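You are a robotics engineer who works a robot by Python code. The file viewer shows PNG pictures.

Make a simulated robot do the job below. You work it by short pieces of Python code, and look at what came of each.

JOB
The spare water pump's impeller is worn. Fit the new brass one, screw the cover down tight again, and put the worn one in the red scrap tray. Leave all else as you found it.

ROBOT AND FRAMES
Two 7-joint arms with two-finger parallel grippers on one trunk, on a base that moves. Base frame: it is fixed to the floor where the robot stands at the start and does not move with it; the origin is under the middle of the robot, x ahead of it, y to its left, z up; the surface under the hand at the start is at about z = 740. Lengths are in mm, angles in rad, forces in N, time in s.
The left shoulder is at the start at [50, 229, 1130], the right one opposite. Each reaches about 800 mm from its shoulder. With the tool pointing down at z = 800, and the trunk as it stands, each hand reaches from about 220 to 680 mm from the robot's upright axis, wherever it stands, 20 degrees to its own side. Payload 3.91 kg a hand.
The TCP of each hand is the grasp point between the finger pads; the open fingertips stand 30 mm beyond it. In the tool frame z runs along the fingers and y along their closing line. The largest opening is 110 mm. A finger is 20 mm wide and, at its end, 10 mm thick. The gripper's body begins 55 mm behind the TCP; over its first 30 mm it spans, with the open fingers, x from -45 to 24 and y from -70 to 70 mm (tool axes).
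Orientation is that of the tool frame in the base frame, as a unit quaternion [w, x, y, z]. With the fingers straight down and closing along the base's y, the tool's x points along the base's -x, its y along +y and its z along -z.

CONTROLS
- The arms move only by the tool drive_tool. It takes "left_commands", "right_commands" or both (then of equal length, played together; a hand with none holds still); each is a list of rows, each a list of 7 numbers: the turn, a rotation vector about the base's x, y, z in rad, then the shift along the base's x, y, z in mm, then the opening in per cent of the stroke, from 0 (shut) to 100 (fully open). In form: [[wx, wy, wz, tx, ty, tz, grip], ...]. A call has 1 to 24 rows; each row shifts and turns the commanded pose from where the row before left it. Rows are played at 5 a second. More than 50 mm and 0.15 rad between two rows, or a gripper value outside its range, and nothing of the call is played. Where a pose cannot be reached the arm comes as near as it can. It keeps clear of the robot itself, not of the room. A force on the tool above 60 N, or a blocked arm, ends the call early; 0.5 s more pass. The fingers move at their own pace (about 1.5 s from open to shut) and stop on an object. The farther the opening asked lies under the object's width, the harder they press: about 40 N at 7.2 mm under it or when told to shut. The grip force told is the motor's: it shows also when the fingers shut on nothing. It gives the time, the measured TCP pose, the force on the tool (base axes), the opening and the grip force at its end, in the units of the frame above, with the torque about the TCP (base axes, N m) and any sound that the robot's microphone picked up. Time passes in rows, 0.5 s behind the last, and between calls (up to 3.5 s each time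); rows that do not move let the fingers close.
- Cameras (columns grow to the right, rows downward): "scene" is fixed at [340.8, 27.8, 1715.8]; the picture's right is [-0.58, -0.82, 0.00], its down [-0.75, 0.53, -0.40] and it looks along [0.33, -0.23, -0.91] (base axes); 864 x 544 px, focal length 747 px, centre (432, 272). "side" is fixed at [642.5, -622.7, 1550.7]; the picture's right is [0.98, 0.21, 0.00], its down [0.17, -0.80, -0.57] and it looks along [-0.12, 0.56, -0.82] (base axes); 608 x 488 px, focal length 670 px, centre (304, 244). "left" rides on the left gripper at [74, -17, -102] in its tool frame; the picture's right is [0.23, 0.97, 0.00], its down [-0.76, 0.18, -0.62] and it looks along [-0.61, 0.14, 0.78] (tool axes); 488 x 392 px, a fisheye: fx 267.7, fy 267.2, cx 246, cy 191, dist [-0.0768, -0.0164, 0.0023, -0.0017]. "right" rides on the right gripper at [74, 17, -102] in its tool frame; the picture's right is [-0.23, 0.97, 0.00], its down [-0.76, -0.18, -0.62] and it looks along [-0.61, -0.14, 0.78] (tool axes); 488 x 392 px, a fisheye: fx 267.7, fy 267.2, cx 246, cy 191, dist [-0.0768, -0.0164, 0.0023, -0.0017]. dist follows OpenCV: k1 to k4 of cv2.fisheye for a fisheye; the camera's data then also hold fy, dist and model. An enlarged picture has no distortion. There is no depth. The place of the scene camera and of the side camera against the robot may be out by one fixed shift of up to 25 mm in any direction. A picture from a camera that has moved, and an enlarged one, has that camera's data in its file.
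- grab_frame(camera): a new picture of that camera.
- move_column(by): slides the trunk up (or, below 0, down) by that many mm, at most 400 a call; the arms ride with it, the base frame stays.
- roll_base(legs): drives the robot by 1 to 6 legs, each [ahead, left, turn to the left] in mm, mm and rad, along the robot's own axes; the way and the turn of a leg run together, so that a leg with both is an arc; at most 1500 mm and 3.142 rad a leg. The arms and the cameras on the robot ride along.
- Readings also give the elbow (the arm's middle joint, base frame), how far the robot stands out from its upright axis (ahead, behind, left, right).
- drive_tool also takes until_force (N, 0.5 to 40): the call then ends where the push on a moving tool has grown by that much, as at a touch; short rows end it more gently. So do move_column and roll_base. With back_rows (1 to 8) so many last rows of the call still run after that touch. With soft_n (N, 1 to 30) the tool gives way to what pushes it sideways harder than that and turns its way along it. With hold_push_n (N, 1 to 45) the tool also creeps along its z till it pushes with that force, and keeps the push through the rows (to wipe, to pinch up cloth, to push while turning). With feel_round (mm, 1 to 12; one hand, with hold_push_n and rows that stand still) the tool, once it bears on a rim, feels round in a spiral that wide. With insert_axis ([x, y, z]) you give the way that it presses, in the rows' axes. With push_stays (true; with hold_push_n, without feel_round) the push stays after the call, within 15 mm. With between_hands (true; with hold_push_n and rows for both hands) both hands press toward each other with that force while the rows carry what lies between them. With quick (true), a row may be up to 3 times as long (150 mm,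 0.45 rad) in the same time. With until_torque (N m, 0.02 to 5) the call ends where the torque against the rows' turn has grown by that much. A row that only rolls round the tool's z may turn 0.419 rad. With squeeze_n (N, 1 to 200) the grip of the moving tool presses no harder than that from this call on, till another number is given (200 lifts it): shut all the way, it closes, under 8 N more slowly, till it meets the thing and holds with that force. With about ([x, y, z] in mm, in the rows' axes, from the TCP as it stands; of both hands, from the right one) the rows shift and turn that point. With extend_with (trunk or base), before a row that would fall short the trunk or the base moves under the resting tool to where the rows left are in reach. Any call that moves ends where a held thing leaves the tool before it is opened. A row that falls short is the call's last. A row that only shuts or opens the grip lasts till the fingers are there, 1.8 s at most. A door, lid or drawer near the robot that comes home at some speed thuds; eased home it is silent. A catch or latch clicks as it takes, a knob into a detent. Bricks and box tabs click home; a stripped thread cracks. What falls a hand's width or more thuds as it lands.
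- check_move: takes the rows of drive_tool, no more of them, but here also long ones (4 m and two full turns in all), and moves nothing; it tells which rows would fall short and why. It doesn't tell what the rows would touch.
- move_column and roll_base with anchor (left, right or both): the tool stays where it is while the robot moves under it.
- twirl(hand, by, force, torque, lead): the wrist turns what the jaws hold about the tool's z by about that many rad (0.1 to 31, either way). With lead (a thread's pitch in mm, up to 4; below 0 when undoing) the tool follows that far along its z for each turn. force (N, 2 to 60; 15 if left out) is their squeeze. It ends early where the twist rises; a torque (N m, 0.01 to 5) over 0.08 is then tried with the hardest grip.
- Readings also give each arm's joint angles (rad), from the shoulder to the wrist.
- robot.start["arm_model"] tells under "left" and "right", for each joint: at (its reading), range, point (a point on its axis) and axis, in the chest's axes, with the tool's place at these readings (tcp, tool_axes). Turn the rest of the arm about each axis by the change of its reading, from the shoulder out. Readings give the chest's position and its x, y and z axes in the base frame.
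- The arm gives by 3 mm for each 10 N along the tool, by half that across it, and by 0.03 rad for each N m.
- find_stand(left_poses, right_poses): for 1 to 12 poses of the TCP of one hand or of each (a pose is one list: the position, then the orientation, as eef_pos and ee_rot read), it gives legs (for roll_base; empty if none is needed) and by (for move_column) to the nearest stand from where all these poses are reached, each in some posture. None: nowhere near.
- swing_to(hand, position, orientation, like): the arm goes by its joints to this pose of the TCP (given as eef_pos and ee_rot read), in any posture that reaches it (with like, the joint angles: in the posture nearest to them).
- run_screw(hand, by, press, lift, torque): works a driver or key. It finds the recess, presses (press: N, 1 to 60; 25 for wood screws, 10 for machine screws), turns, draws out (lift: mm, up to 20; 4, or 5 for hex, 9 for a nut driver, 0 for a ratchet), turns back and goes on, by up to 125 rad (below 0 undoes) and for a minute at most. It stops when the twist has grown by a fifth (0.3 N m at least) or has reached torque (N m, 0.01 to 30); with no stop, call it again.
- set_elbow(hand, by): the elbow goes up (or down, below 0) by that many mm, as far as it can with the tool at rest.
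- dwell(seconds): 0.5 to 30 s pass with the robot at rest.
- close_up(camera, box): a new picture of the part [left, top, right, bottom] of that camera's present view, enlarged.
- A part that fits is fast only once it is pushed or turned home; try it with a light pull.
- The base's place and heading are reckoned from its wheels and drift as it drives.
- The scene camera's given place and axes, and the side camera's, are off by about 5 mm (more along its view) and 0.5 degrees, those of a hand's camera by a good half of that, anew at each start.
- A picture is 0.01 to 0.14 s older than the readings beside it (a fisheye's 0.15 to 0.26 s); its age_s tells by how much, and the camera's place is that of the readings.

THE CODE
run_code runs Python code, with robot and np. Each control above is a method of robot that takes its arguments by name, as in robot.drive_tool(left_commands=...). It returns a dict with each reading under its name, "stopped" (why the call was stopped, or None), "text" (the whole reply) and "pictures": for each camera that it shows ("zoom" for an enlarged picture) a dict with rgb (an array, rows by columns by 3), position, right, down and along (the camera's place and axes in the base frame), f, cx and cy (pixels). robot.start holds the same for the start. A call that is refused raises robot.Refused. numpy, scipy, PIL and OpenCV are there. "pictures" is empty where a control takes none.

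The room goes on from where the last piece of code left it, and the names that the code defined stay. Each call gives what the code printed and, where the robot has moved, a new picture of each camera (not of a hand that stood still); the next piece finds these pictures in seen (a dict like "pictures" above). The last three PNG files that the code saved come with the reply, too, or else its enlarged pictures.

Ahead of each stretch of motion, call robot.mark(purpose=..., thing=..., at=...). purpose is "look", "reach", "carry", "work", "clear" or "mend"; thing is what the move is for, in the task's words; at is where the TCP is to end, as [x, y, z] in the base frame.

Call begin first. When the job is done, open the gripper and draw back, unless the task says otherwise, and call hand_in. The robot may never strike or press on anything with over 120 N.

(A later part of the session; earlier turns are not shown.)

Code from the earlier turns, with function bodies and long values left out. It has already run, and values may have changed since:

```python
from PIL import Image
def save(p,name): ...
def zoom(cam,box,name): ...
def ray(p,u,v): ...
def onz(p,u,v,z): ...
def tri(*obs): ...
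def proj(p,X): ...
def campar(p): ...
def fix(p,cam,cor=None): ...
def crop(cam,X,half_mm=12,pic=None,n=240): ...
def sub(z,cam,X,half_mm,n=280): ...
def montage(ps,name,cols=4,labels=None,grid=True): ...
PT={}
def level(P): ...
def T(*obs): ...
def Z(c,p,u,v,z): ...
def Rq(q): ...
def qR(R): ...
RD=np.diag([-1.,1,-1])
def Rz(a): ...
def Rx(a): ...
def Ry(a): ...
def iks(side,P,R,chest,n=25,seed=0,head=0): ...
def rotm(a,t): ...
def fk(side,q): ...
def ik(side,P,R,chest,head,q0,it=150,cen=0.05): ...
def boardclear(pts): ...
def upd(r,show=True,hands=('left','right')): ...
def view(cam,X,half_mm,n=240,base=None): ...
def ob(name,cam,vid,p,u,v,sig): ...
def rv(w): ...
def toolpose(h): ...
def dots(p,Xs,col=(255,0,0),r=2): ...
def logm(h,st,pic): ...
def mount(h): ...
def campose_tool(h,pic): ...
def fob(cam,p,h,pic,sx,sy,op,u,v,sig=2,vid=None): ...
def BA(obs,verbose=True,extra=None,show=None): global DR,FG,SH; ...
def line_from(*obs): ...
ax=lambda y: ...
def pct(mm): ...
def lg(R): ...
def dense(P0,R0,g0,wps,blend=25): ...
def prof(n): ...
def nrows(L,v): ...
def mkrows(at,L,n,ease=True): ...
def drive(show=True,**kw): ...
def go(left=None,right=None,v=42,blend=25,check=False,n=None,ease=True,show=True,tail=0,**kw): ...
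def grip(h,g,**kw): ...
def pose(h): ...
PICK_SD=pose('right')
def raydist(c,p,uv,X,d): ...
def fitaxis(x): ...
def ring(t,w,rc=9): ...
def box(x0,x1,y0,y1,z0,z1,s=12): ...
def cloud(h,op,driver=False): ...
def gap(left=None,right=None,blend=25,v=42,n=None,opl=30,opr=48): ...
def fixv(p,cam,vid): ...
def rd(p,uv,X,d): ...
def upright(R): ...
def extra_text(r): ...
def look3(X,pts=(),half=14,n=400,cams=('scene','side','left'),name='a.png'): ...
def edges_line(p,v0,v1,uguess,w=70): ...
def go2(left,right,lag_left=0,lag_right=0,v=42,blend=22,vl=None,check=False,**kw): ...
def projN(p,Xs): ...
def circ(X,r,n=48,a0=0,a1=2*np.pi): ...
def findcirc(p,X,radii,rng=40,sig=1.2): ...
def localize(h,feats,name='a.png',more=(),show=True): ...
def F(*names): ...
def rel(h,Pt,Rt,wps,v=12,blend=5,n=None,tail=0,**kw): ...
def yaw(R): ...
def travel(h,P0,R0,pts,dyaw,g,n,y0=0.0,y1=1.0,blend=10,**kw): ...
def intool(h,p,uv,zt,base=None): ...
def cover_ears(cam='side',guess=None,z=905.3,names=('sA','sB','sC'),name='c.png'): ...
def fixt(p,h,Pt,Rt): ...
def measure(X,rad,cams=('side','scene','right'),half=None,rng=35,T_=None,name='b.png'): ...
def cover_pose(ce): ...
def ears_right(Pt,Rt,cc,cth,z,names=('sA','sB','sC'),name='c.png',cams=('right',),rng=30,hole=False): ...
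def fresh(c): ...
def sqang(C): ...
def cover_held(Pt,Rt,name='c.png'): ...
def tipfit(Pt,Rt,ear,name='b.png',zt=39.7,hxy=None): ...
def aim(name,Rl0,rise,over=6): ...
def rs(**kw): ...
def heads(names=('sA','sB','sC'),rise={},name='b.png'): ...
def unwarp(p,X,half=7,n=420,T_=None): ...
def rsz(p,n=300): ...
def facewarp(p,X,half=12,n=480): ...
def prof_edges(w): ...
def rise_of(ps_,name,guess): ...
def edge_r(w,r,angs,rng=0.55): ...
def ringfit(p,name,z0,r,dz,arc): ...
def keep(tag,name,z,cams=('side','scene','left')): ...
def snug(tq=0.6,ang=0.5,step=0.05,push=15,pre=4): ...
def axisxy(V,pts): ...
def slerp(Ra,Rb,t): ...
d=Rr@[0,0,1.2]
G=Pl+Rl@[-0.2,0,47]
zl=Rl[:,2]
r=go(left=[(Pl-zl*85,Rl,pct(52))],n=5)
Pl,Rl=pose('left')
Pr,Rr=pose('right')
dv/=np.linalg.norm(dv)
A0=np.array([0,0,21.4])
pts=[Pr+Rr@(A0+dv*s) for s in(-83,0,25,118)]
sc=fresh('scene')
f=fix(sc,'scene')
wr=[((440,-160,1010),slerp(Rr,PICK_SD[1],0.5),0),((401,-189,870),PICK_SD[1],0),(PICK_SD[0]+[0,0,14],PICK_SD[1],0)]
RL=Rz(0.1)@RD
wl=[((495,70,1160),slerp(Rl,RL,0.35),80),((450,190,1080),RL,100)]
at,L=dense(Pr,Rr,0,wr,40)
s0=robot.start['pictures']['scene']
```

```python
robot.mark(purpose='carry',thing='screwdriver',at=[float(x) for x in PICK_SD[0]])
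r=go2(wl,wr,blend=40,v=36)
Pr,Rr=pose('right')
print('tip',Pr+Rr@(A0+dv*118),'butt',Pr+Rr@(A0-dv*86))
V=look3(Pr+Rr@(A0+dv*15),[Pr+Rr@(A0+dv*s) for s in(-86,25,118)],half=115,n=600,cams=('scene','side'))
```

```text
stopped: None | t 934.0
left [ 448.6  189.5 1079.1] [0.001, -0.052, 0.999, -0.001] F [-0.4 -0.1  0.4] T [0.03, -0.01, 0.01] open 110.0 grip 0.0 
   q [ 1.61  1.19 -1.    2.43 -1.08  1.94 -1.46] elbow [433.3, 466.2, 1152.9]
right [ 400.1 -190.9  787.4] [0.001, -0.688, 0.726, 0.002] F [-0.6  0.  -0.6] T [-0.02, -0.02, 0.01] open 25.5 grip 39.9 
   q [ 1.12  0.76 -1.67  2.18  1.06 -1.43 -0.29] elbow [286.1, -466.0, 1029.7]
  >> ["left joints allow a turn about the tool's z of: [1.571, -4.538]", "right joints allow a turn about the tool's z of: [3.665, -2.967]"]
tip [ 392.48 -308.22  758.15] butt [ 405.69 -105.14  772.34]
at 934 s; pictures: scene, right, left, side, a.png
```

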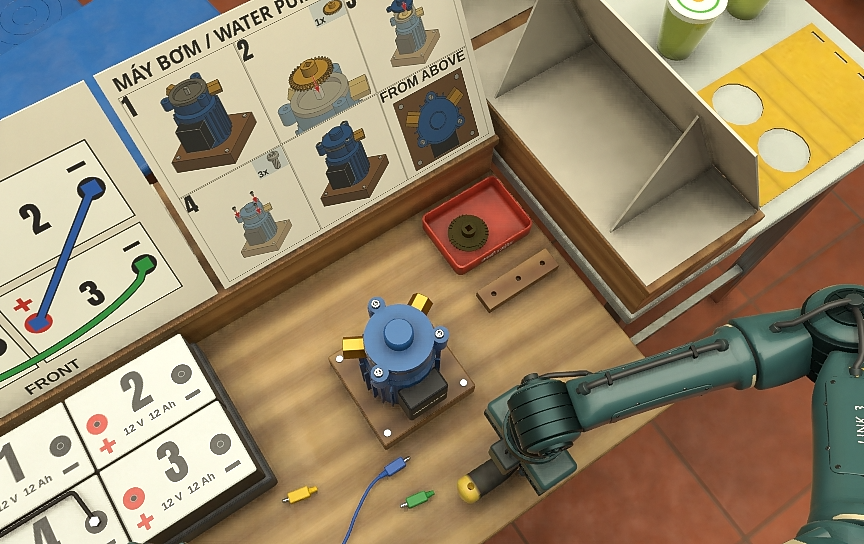

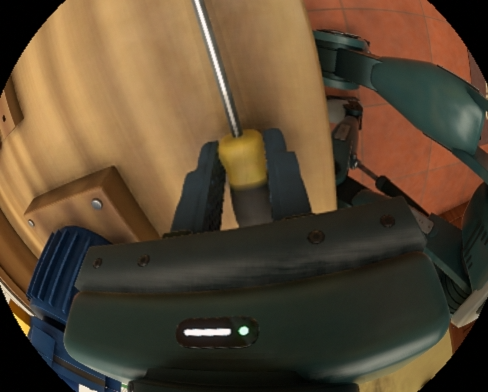

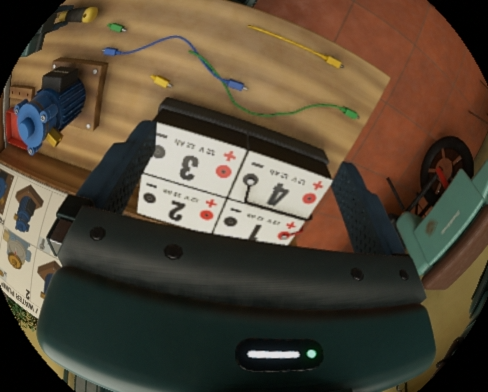

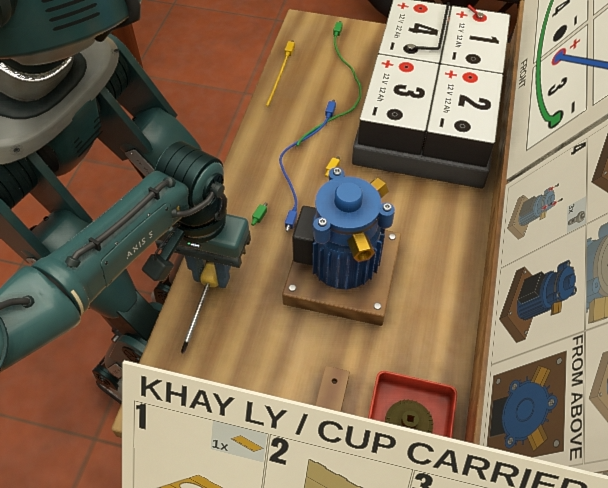

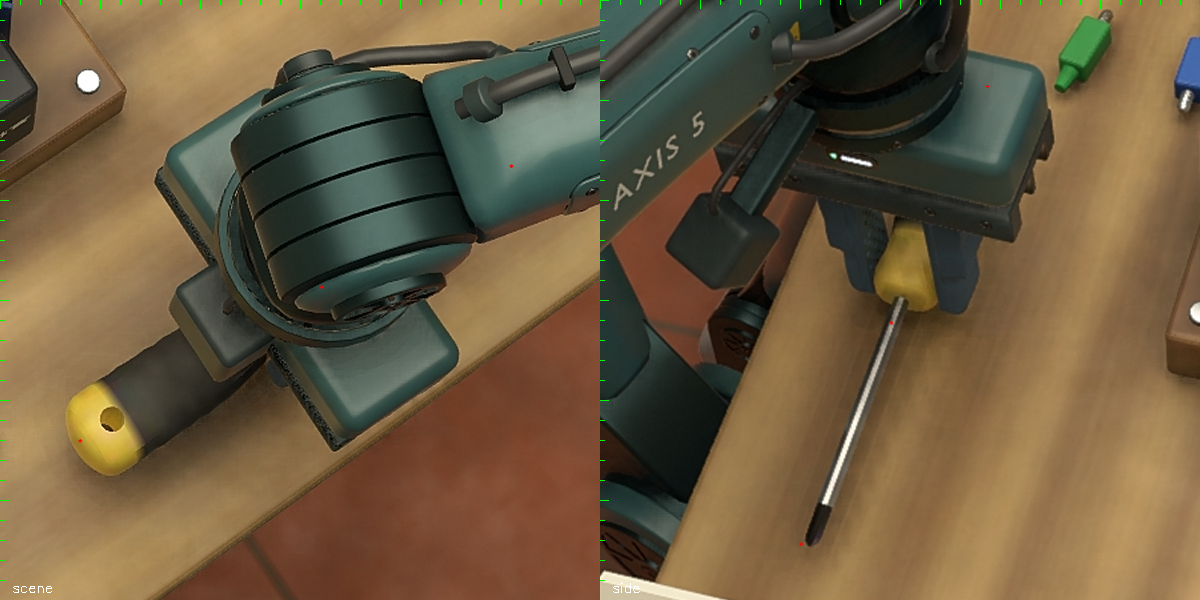

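```python
r=drive(right_commands=[[0,0,0,0,0.4,-4,0],[0,0,0,0,0.3,-4,0],[0,0,0,0,0,-3,0],[0,0,0,0,0,-2,0],[0,0,0,0,0,-1.5,0],[0,0,0,0,0,-1.2,0]],until_force=3)
Pr,Rr=pose('right')
V=look3(Pr+Rr@(A0+dv*15),[],half=115,n=600,cams=('scene','side'))
```

```text
stopped: stopped in row 6 (right hand): the force on the tool changed by as much as was asked; the commanded pose now lies on the row's line, as far along as the tool got | t 935.7
right [ 400.  -189.8  772.9] [0.001, -0.688, 0.726, 0.002] F [-0.7  1.1  0.3] T [0.0, 0.03, 0.05] open 25.5 grip 39.8 
   q [ 1.09  0.75 -1.69  2.15  1.03 -1.4  -0.29] elbow [285.0, -461.9, 1023.6]
  >> ["right joints allow a turn about the tool's z of: [3.84, -2.967]", "stopped in row 6 (right hand): the force on the tool changed by as much as was asked; the commanded pose now lies on the row's line, as far along as the tool got"]
at 936 s; pictures: scene, right, side, a.png
```

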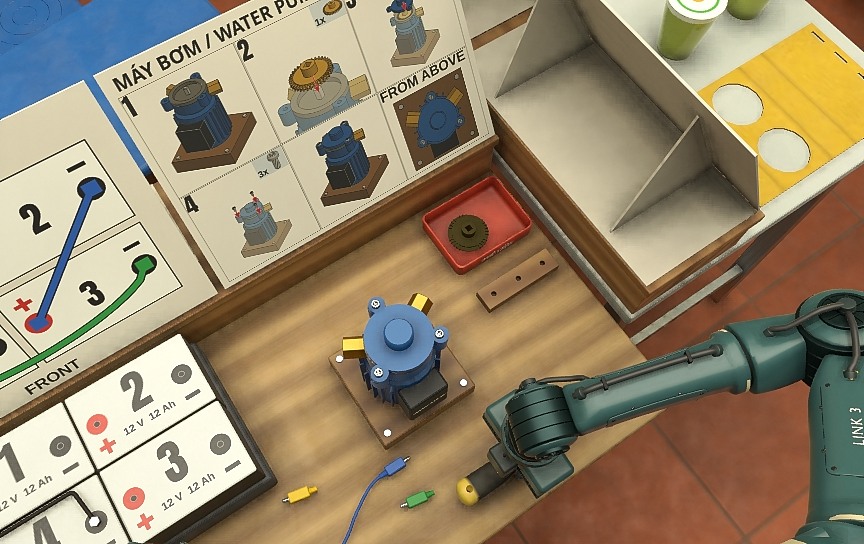

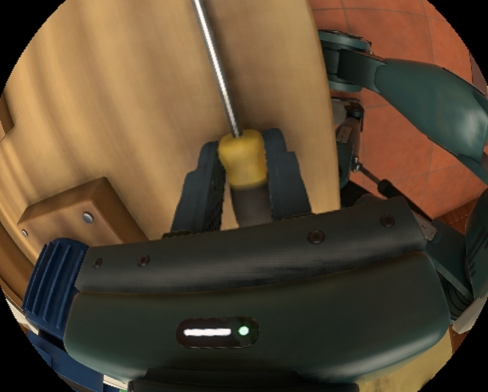

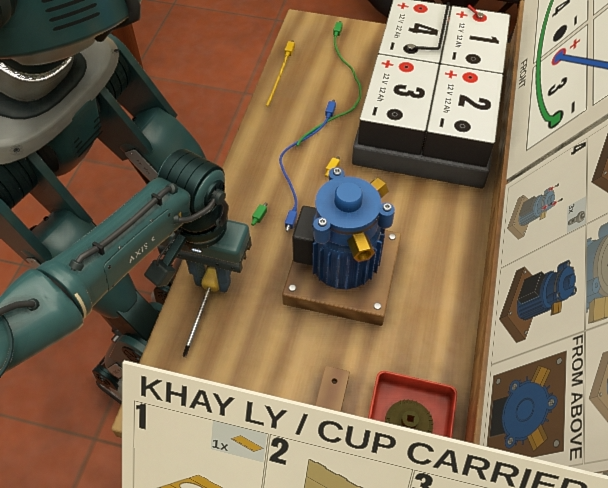

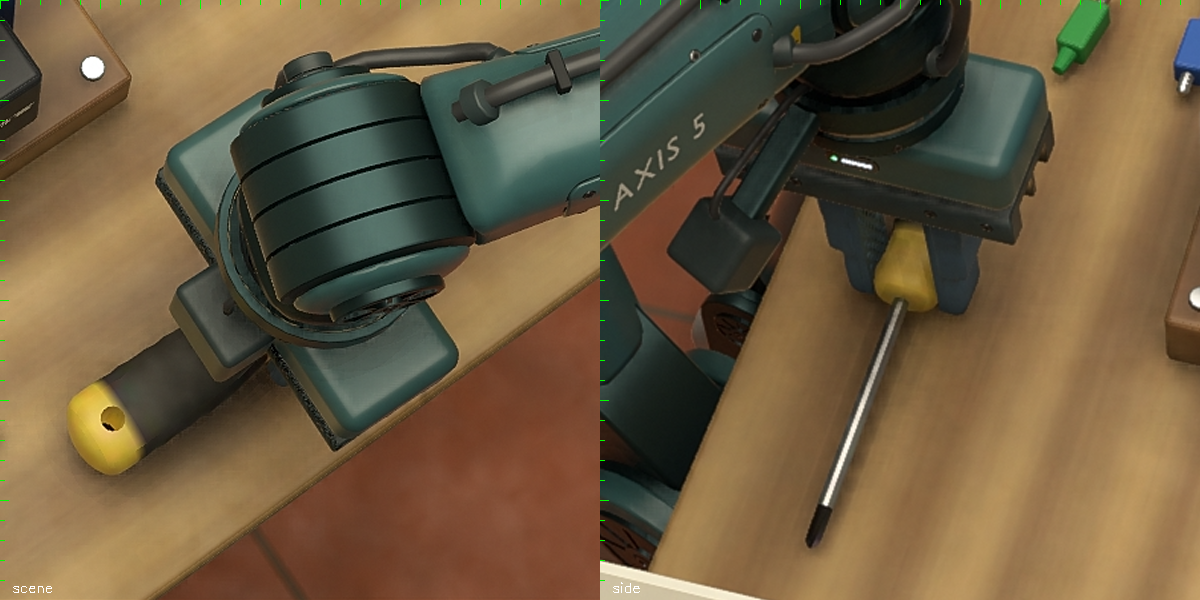

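```python
robot.mark(purpose='clear',thing='screwdriver',at=[390.,-260.,980.])
r=grip('right',pct(42))
a=fresh('right'); b=fresh('right')
V=look3(Pr+Rr@(A0+dv*15),[],half=115,n=600,cams=('scene','side'))
```

```text
stopped: None | t 936.3
right [ 400.  -189.8  772.9] [0.001, -0.688, 0.726, 0.002] F [-0.1  0.1  0.2] T [-0.01, 0.04, -0.01] open 42.5 grip 0.1 
   q [ 1.09  0.75 -1.69  2.15  1.03 -1.4  -0.29] elbow [285.0, -461.9, 1023.6]
  >> ["right joints allow a turn about the tool's z of: [3.84, -2.967]"]
at 936 s; pictures: scene, right, side, a.png
```

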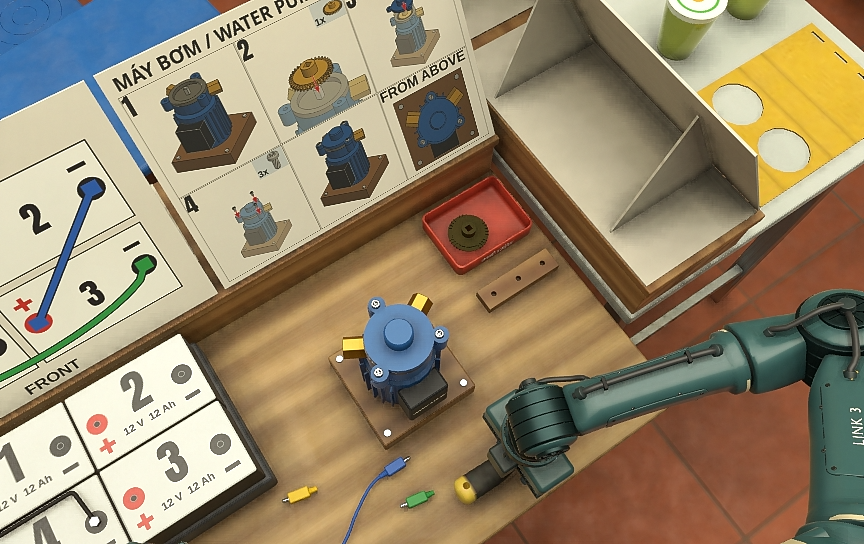

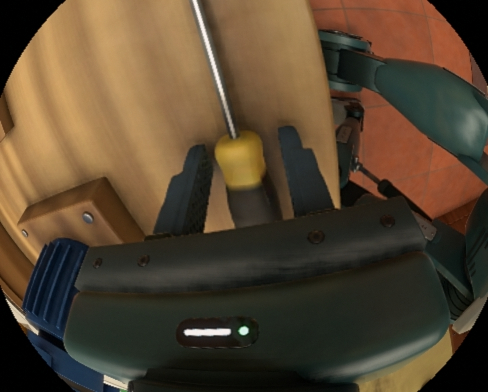

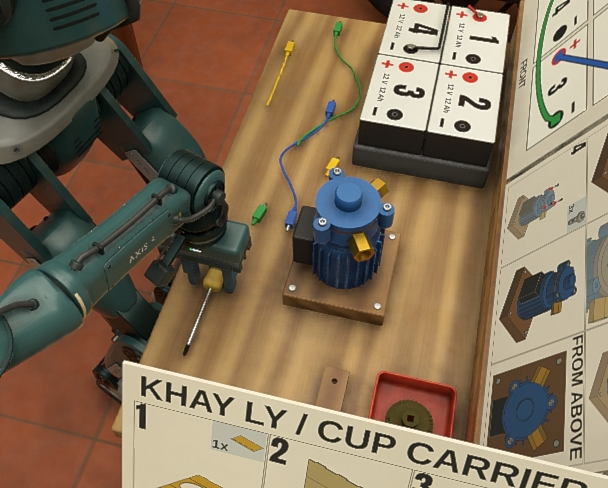

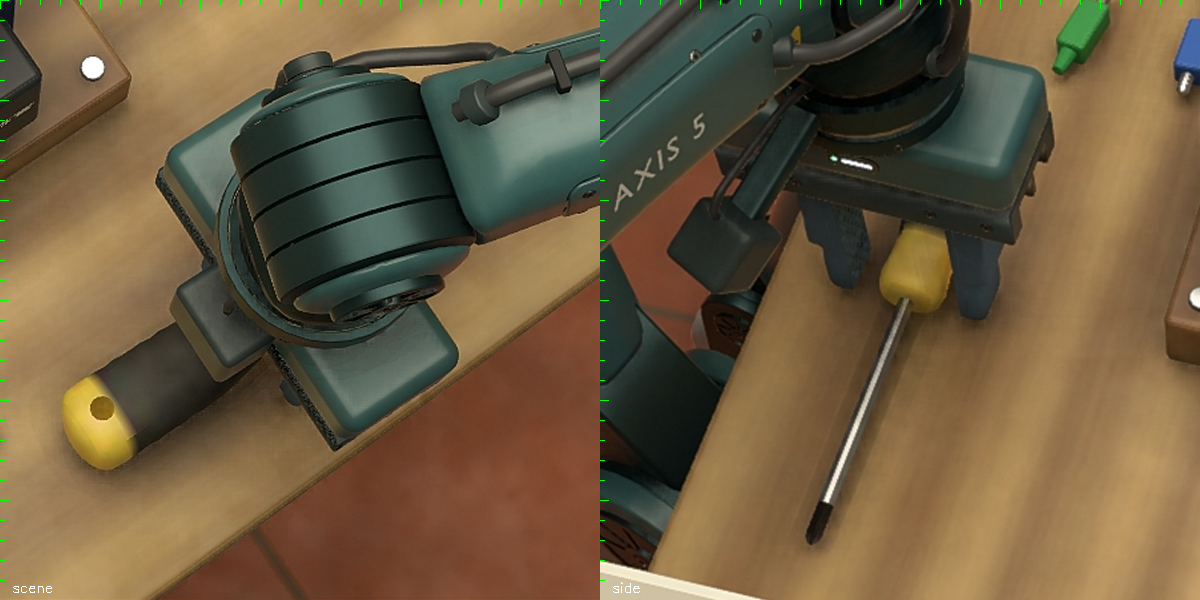

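```python
Pr,Rr=pose('right')
wr=[(Pr+[0,0,70],Rr,pct(70)),((375,-300,960),Rz(1.0)@RD,100)]
robot.mark(purpose='clear',thing='screwdriver',at=[375.,-300.,960.])
r=go(right=wr,blend=30)
sc=fresh('scene'); sd=fresh('side')
Image.fromarray(np.vstack([robot.start['pictures']['scene']['rgb'],sc['rgb']])).save('a.png')
Image.fromarray(np.hstack([robot.start['pictures']['side']['rgb'],sd['rgb']])).save('b.png')
V=[view(c,X,h,n=480,base=b) for c,b,X,h in(('scene',sc,[574,-133,905],75),('side',sd,[574,-133,900],75),('scene',sc,[690,-335,750],80))]
montage(V,'c.png',cols=3,grid=False)
for k in('sA','sB','sC'):
    p=view('side',PT[k]+[0,0,2],12,n=400,base=sd); print(k,'head vs as found',round(ringfit(p,k,.28,4.45,0,1.5)[0]-.27,2),round(ringfit(p,k,-.2,5.4,-3.7,1.0)[0]+.2,2))
```

```text
stopped: None | t 938.4
right [ 375.6 -301.7  959.9] [0.002, -0.477, 0.879, -0.002] F [-0.8 -0.5 -0.1] T [0.05, 0.01, 0.0] open 107.4 grip 0.0 
   q [ 1.4   1.22 -1.32  2.39  1.59 -1.67 -0.08] elbow [176.4, -522.3, 1120.2]
  >> ["right joints allow a turn about the tool's z of: [2.967, -2.793]"]
sA head vs as found -0.16 -0.11
sB head vs as found -0.18 -0.1
sC head vs as found -0.08 0.01
at 938 s; pictures: scene, right, side, a.png, b.png, c.png
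```

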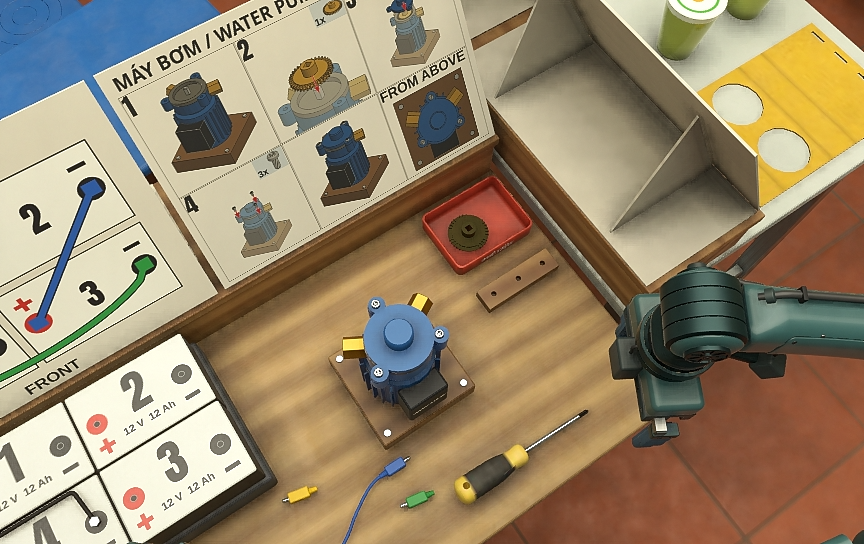

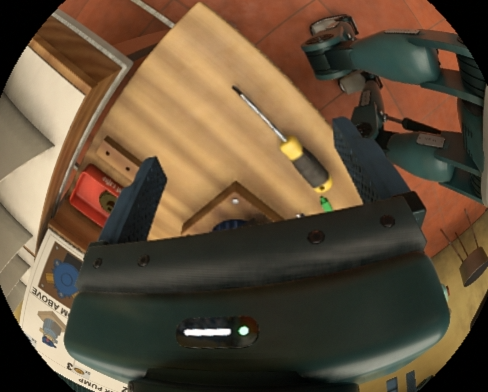

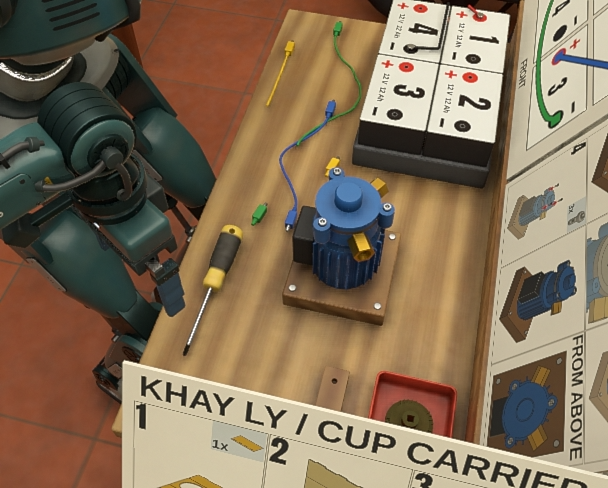

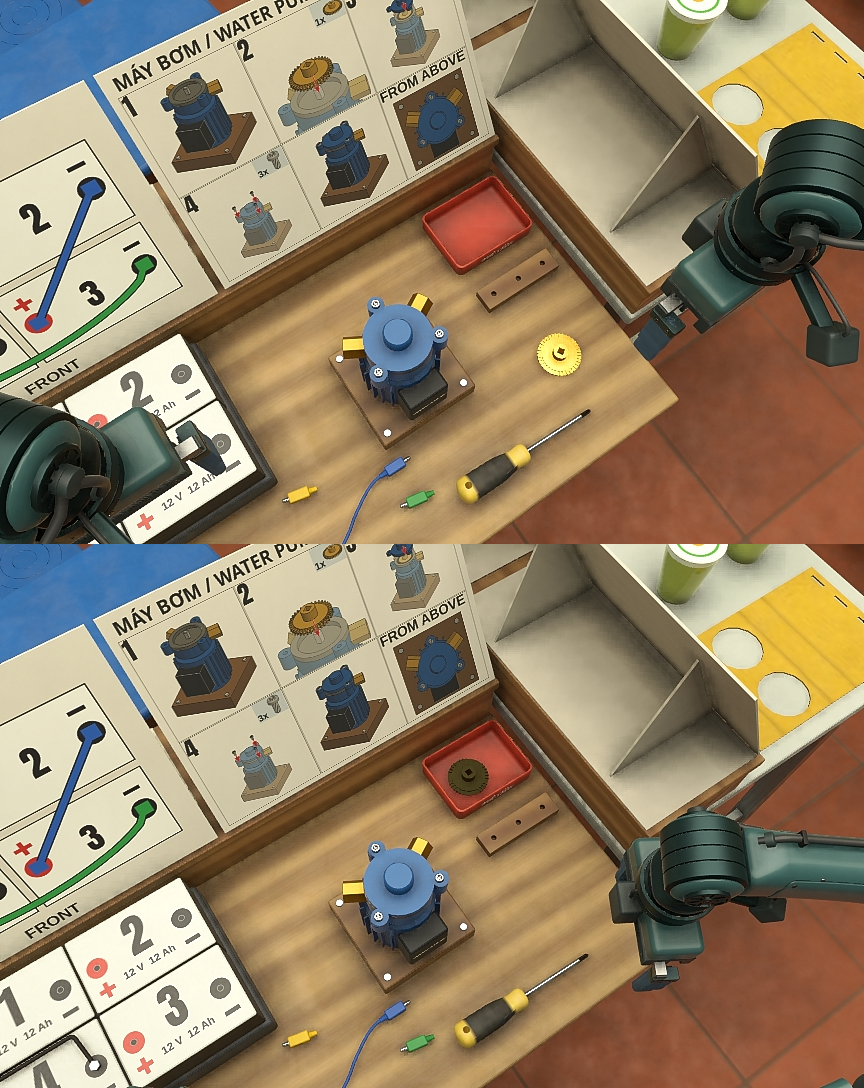

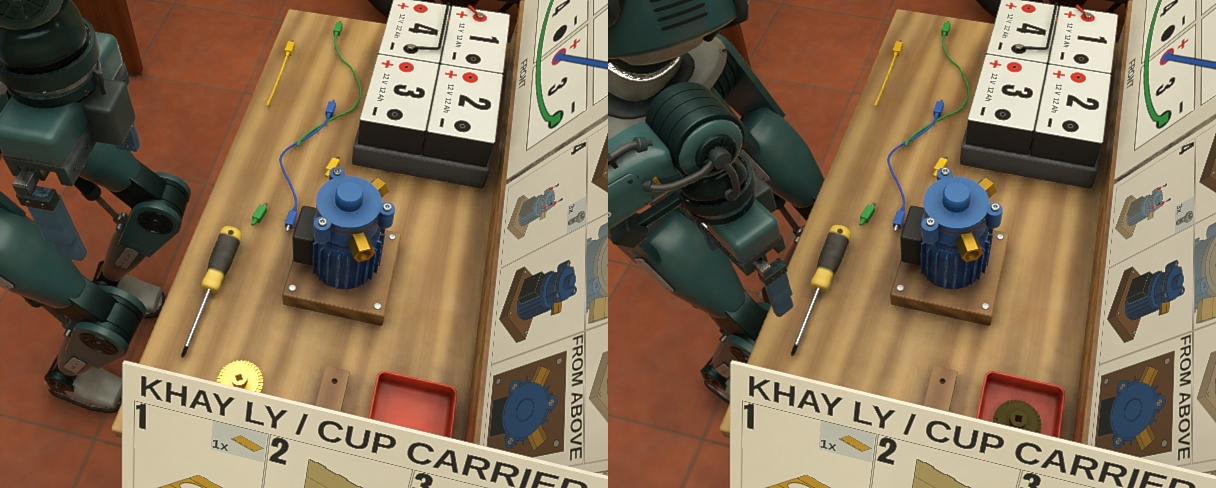

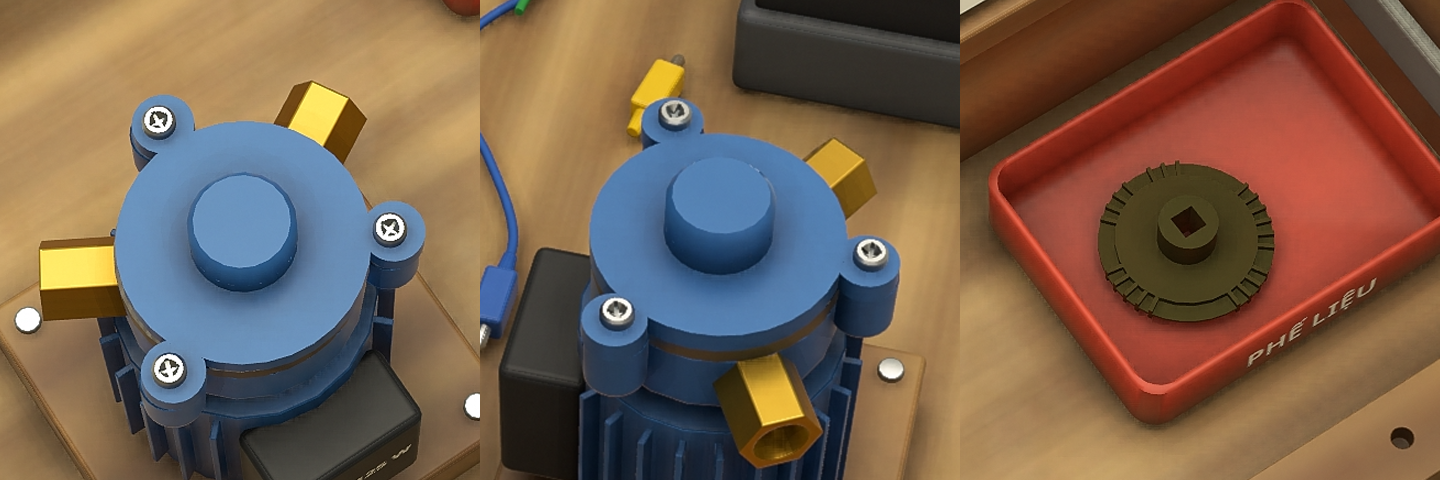

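Request:
hand_in()

```text
Handed in.
```

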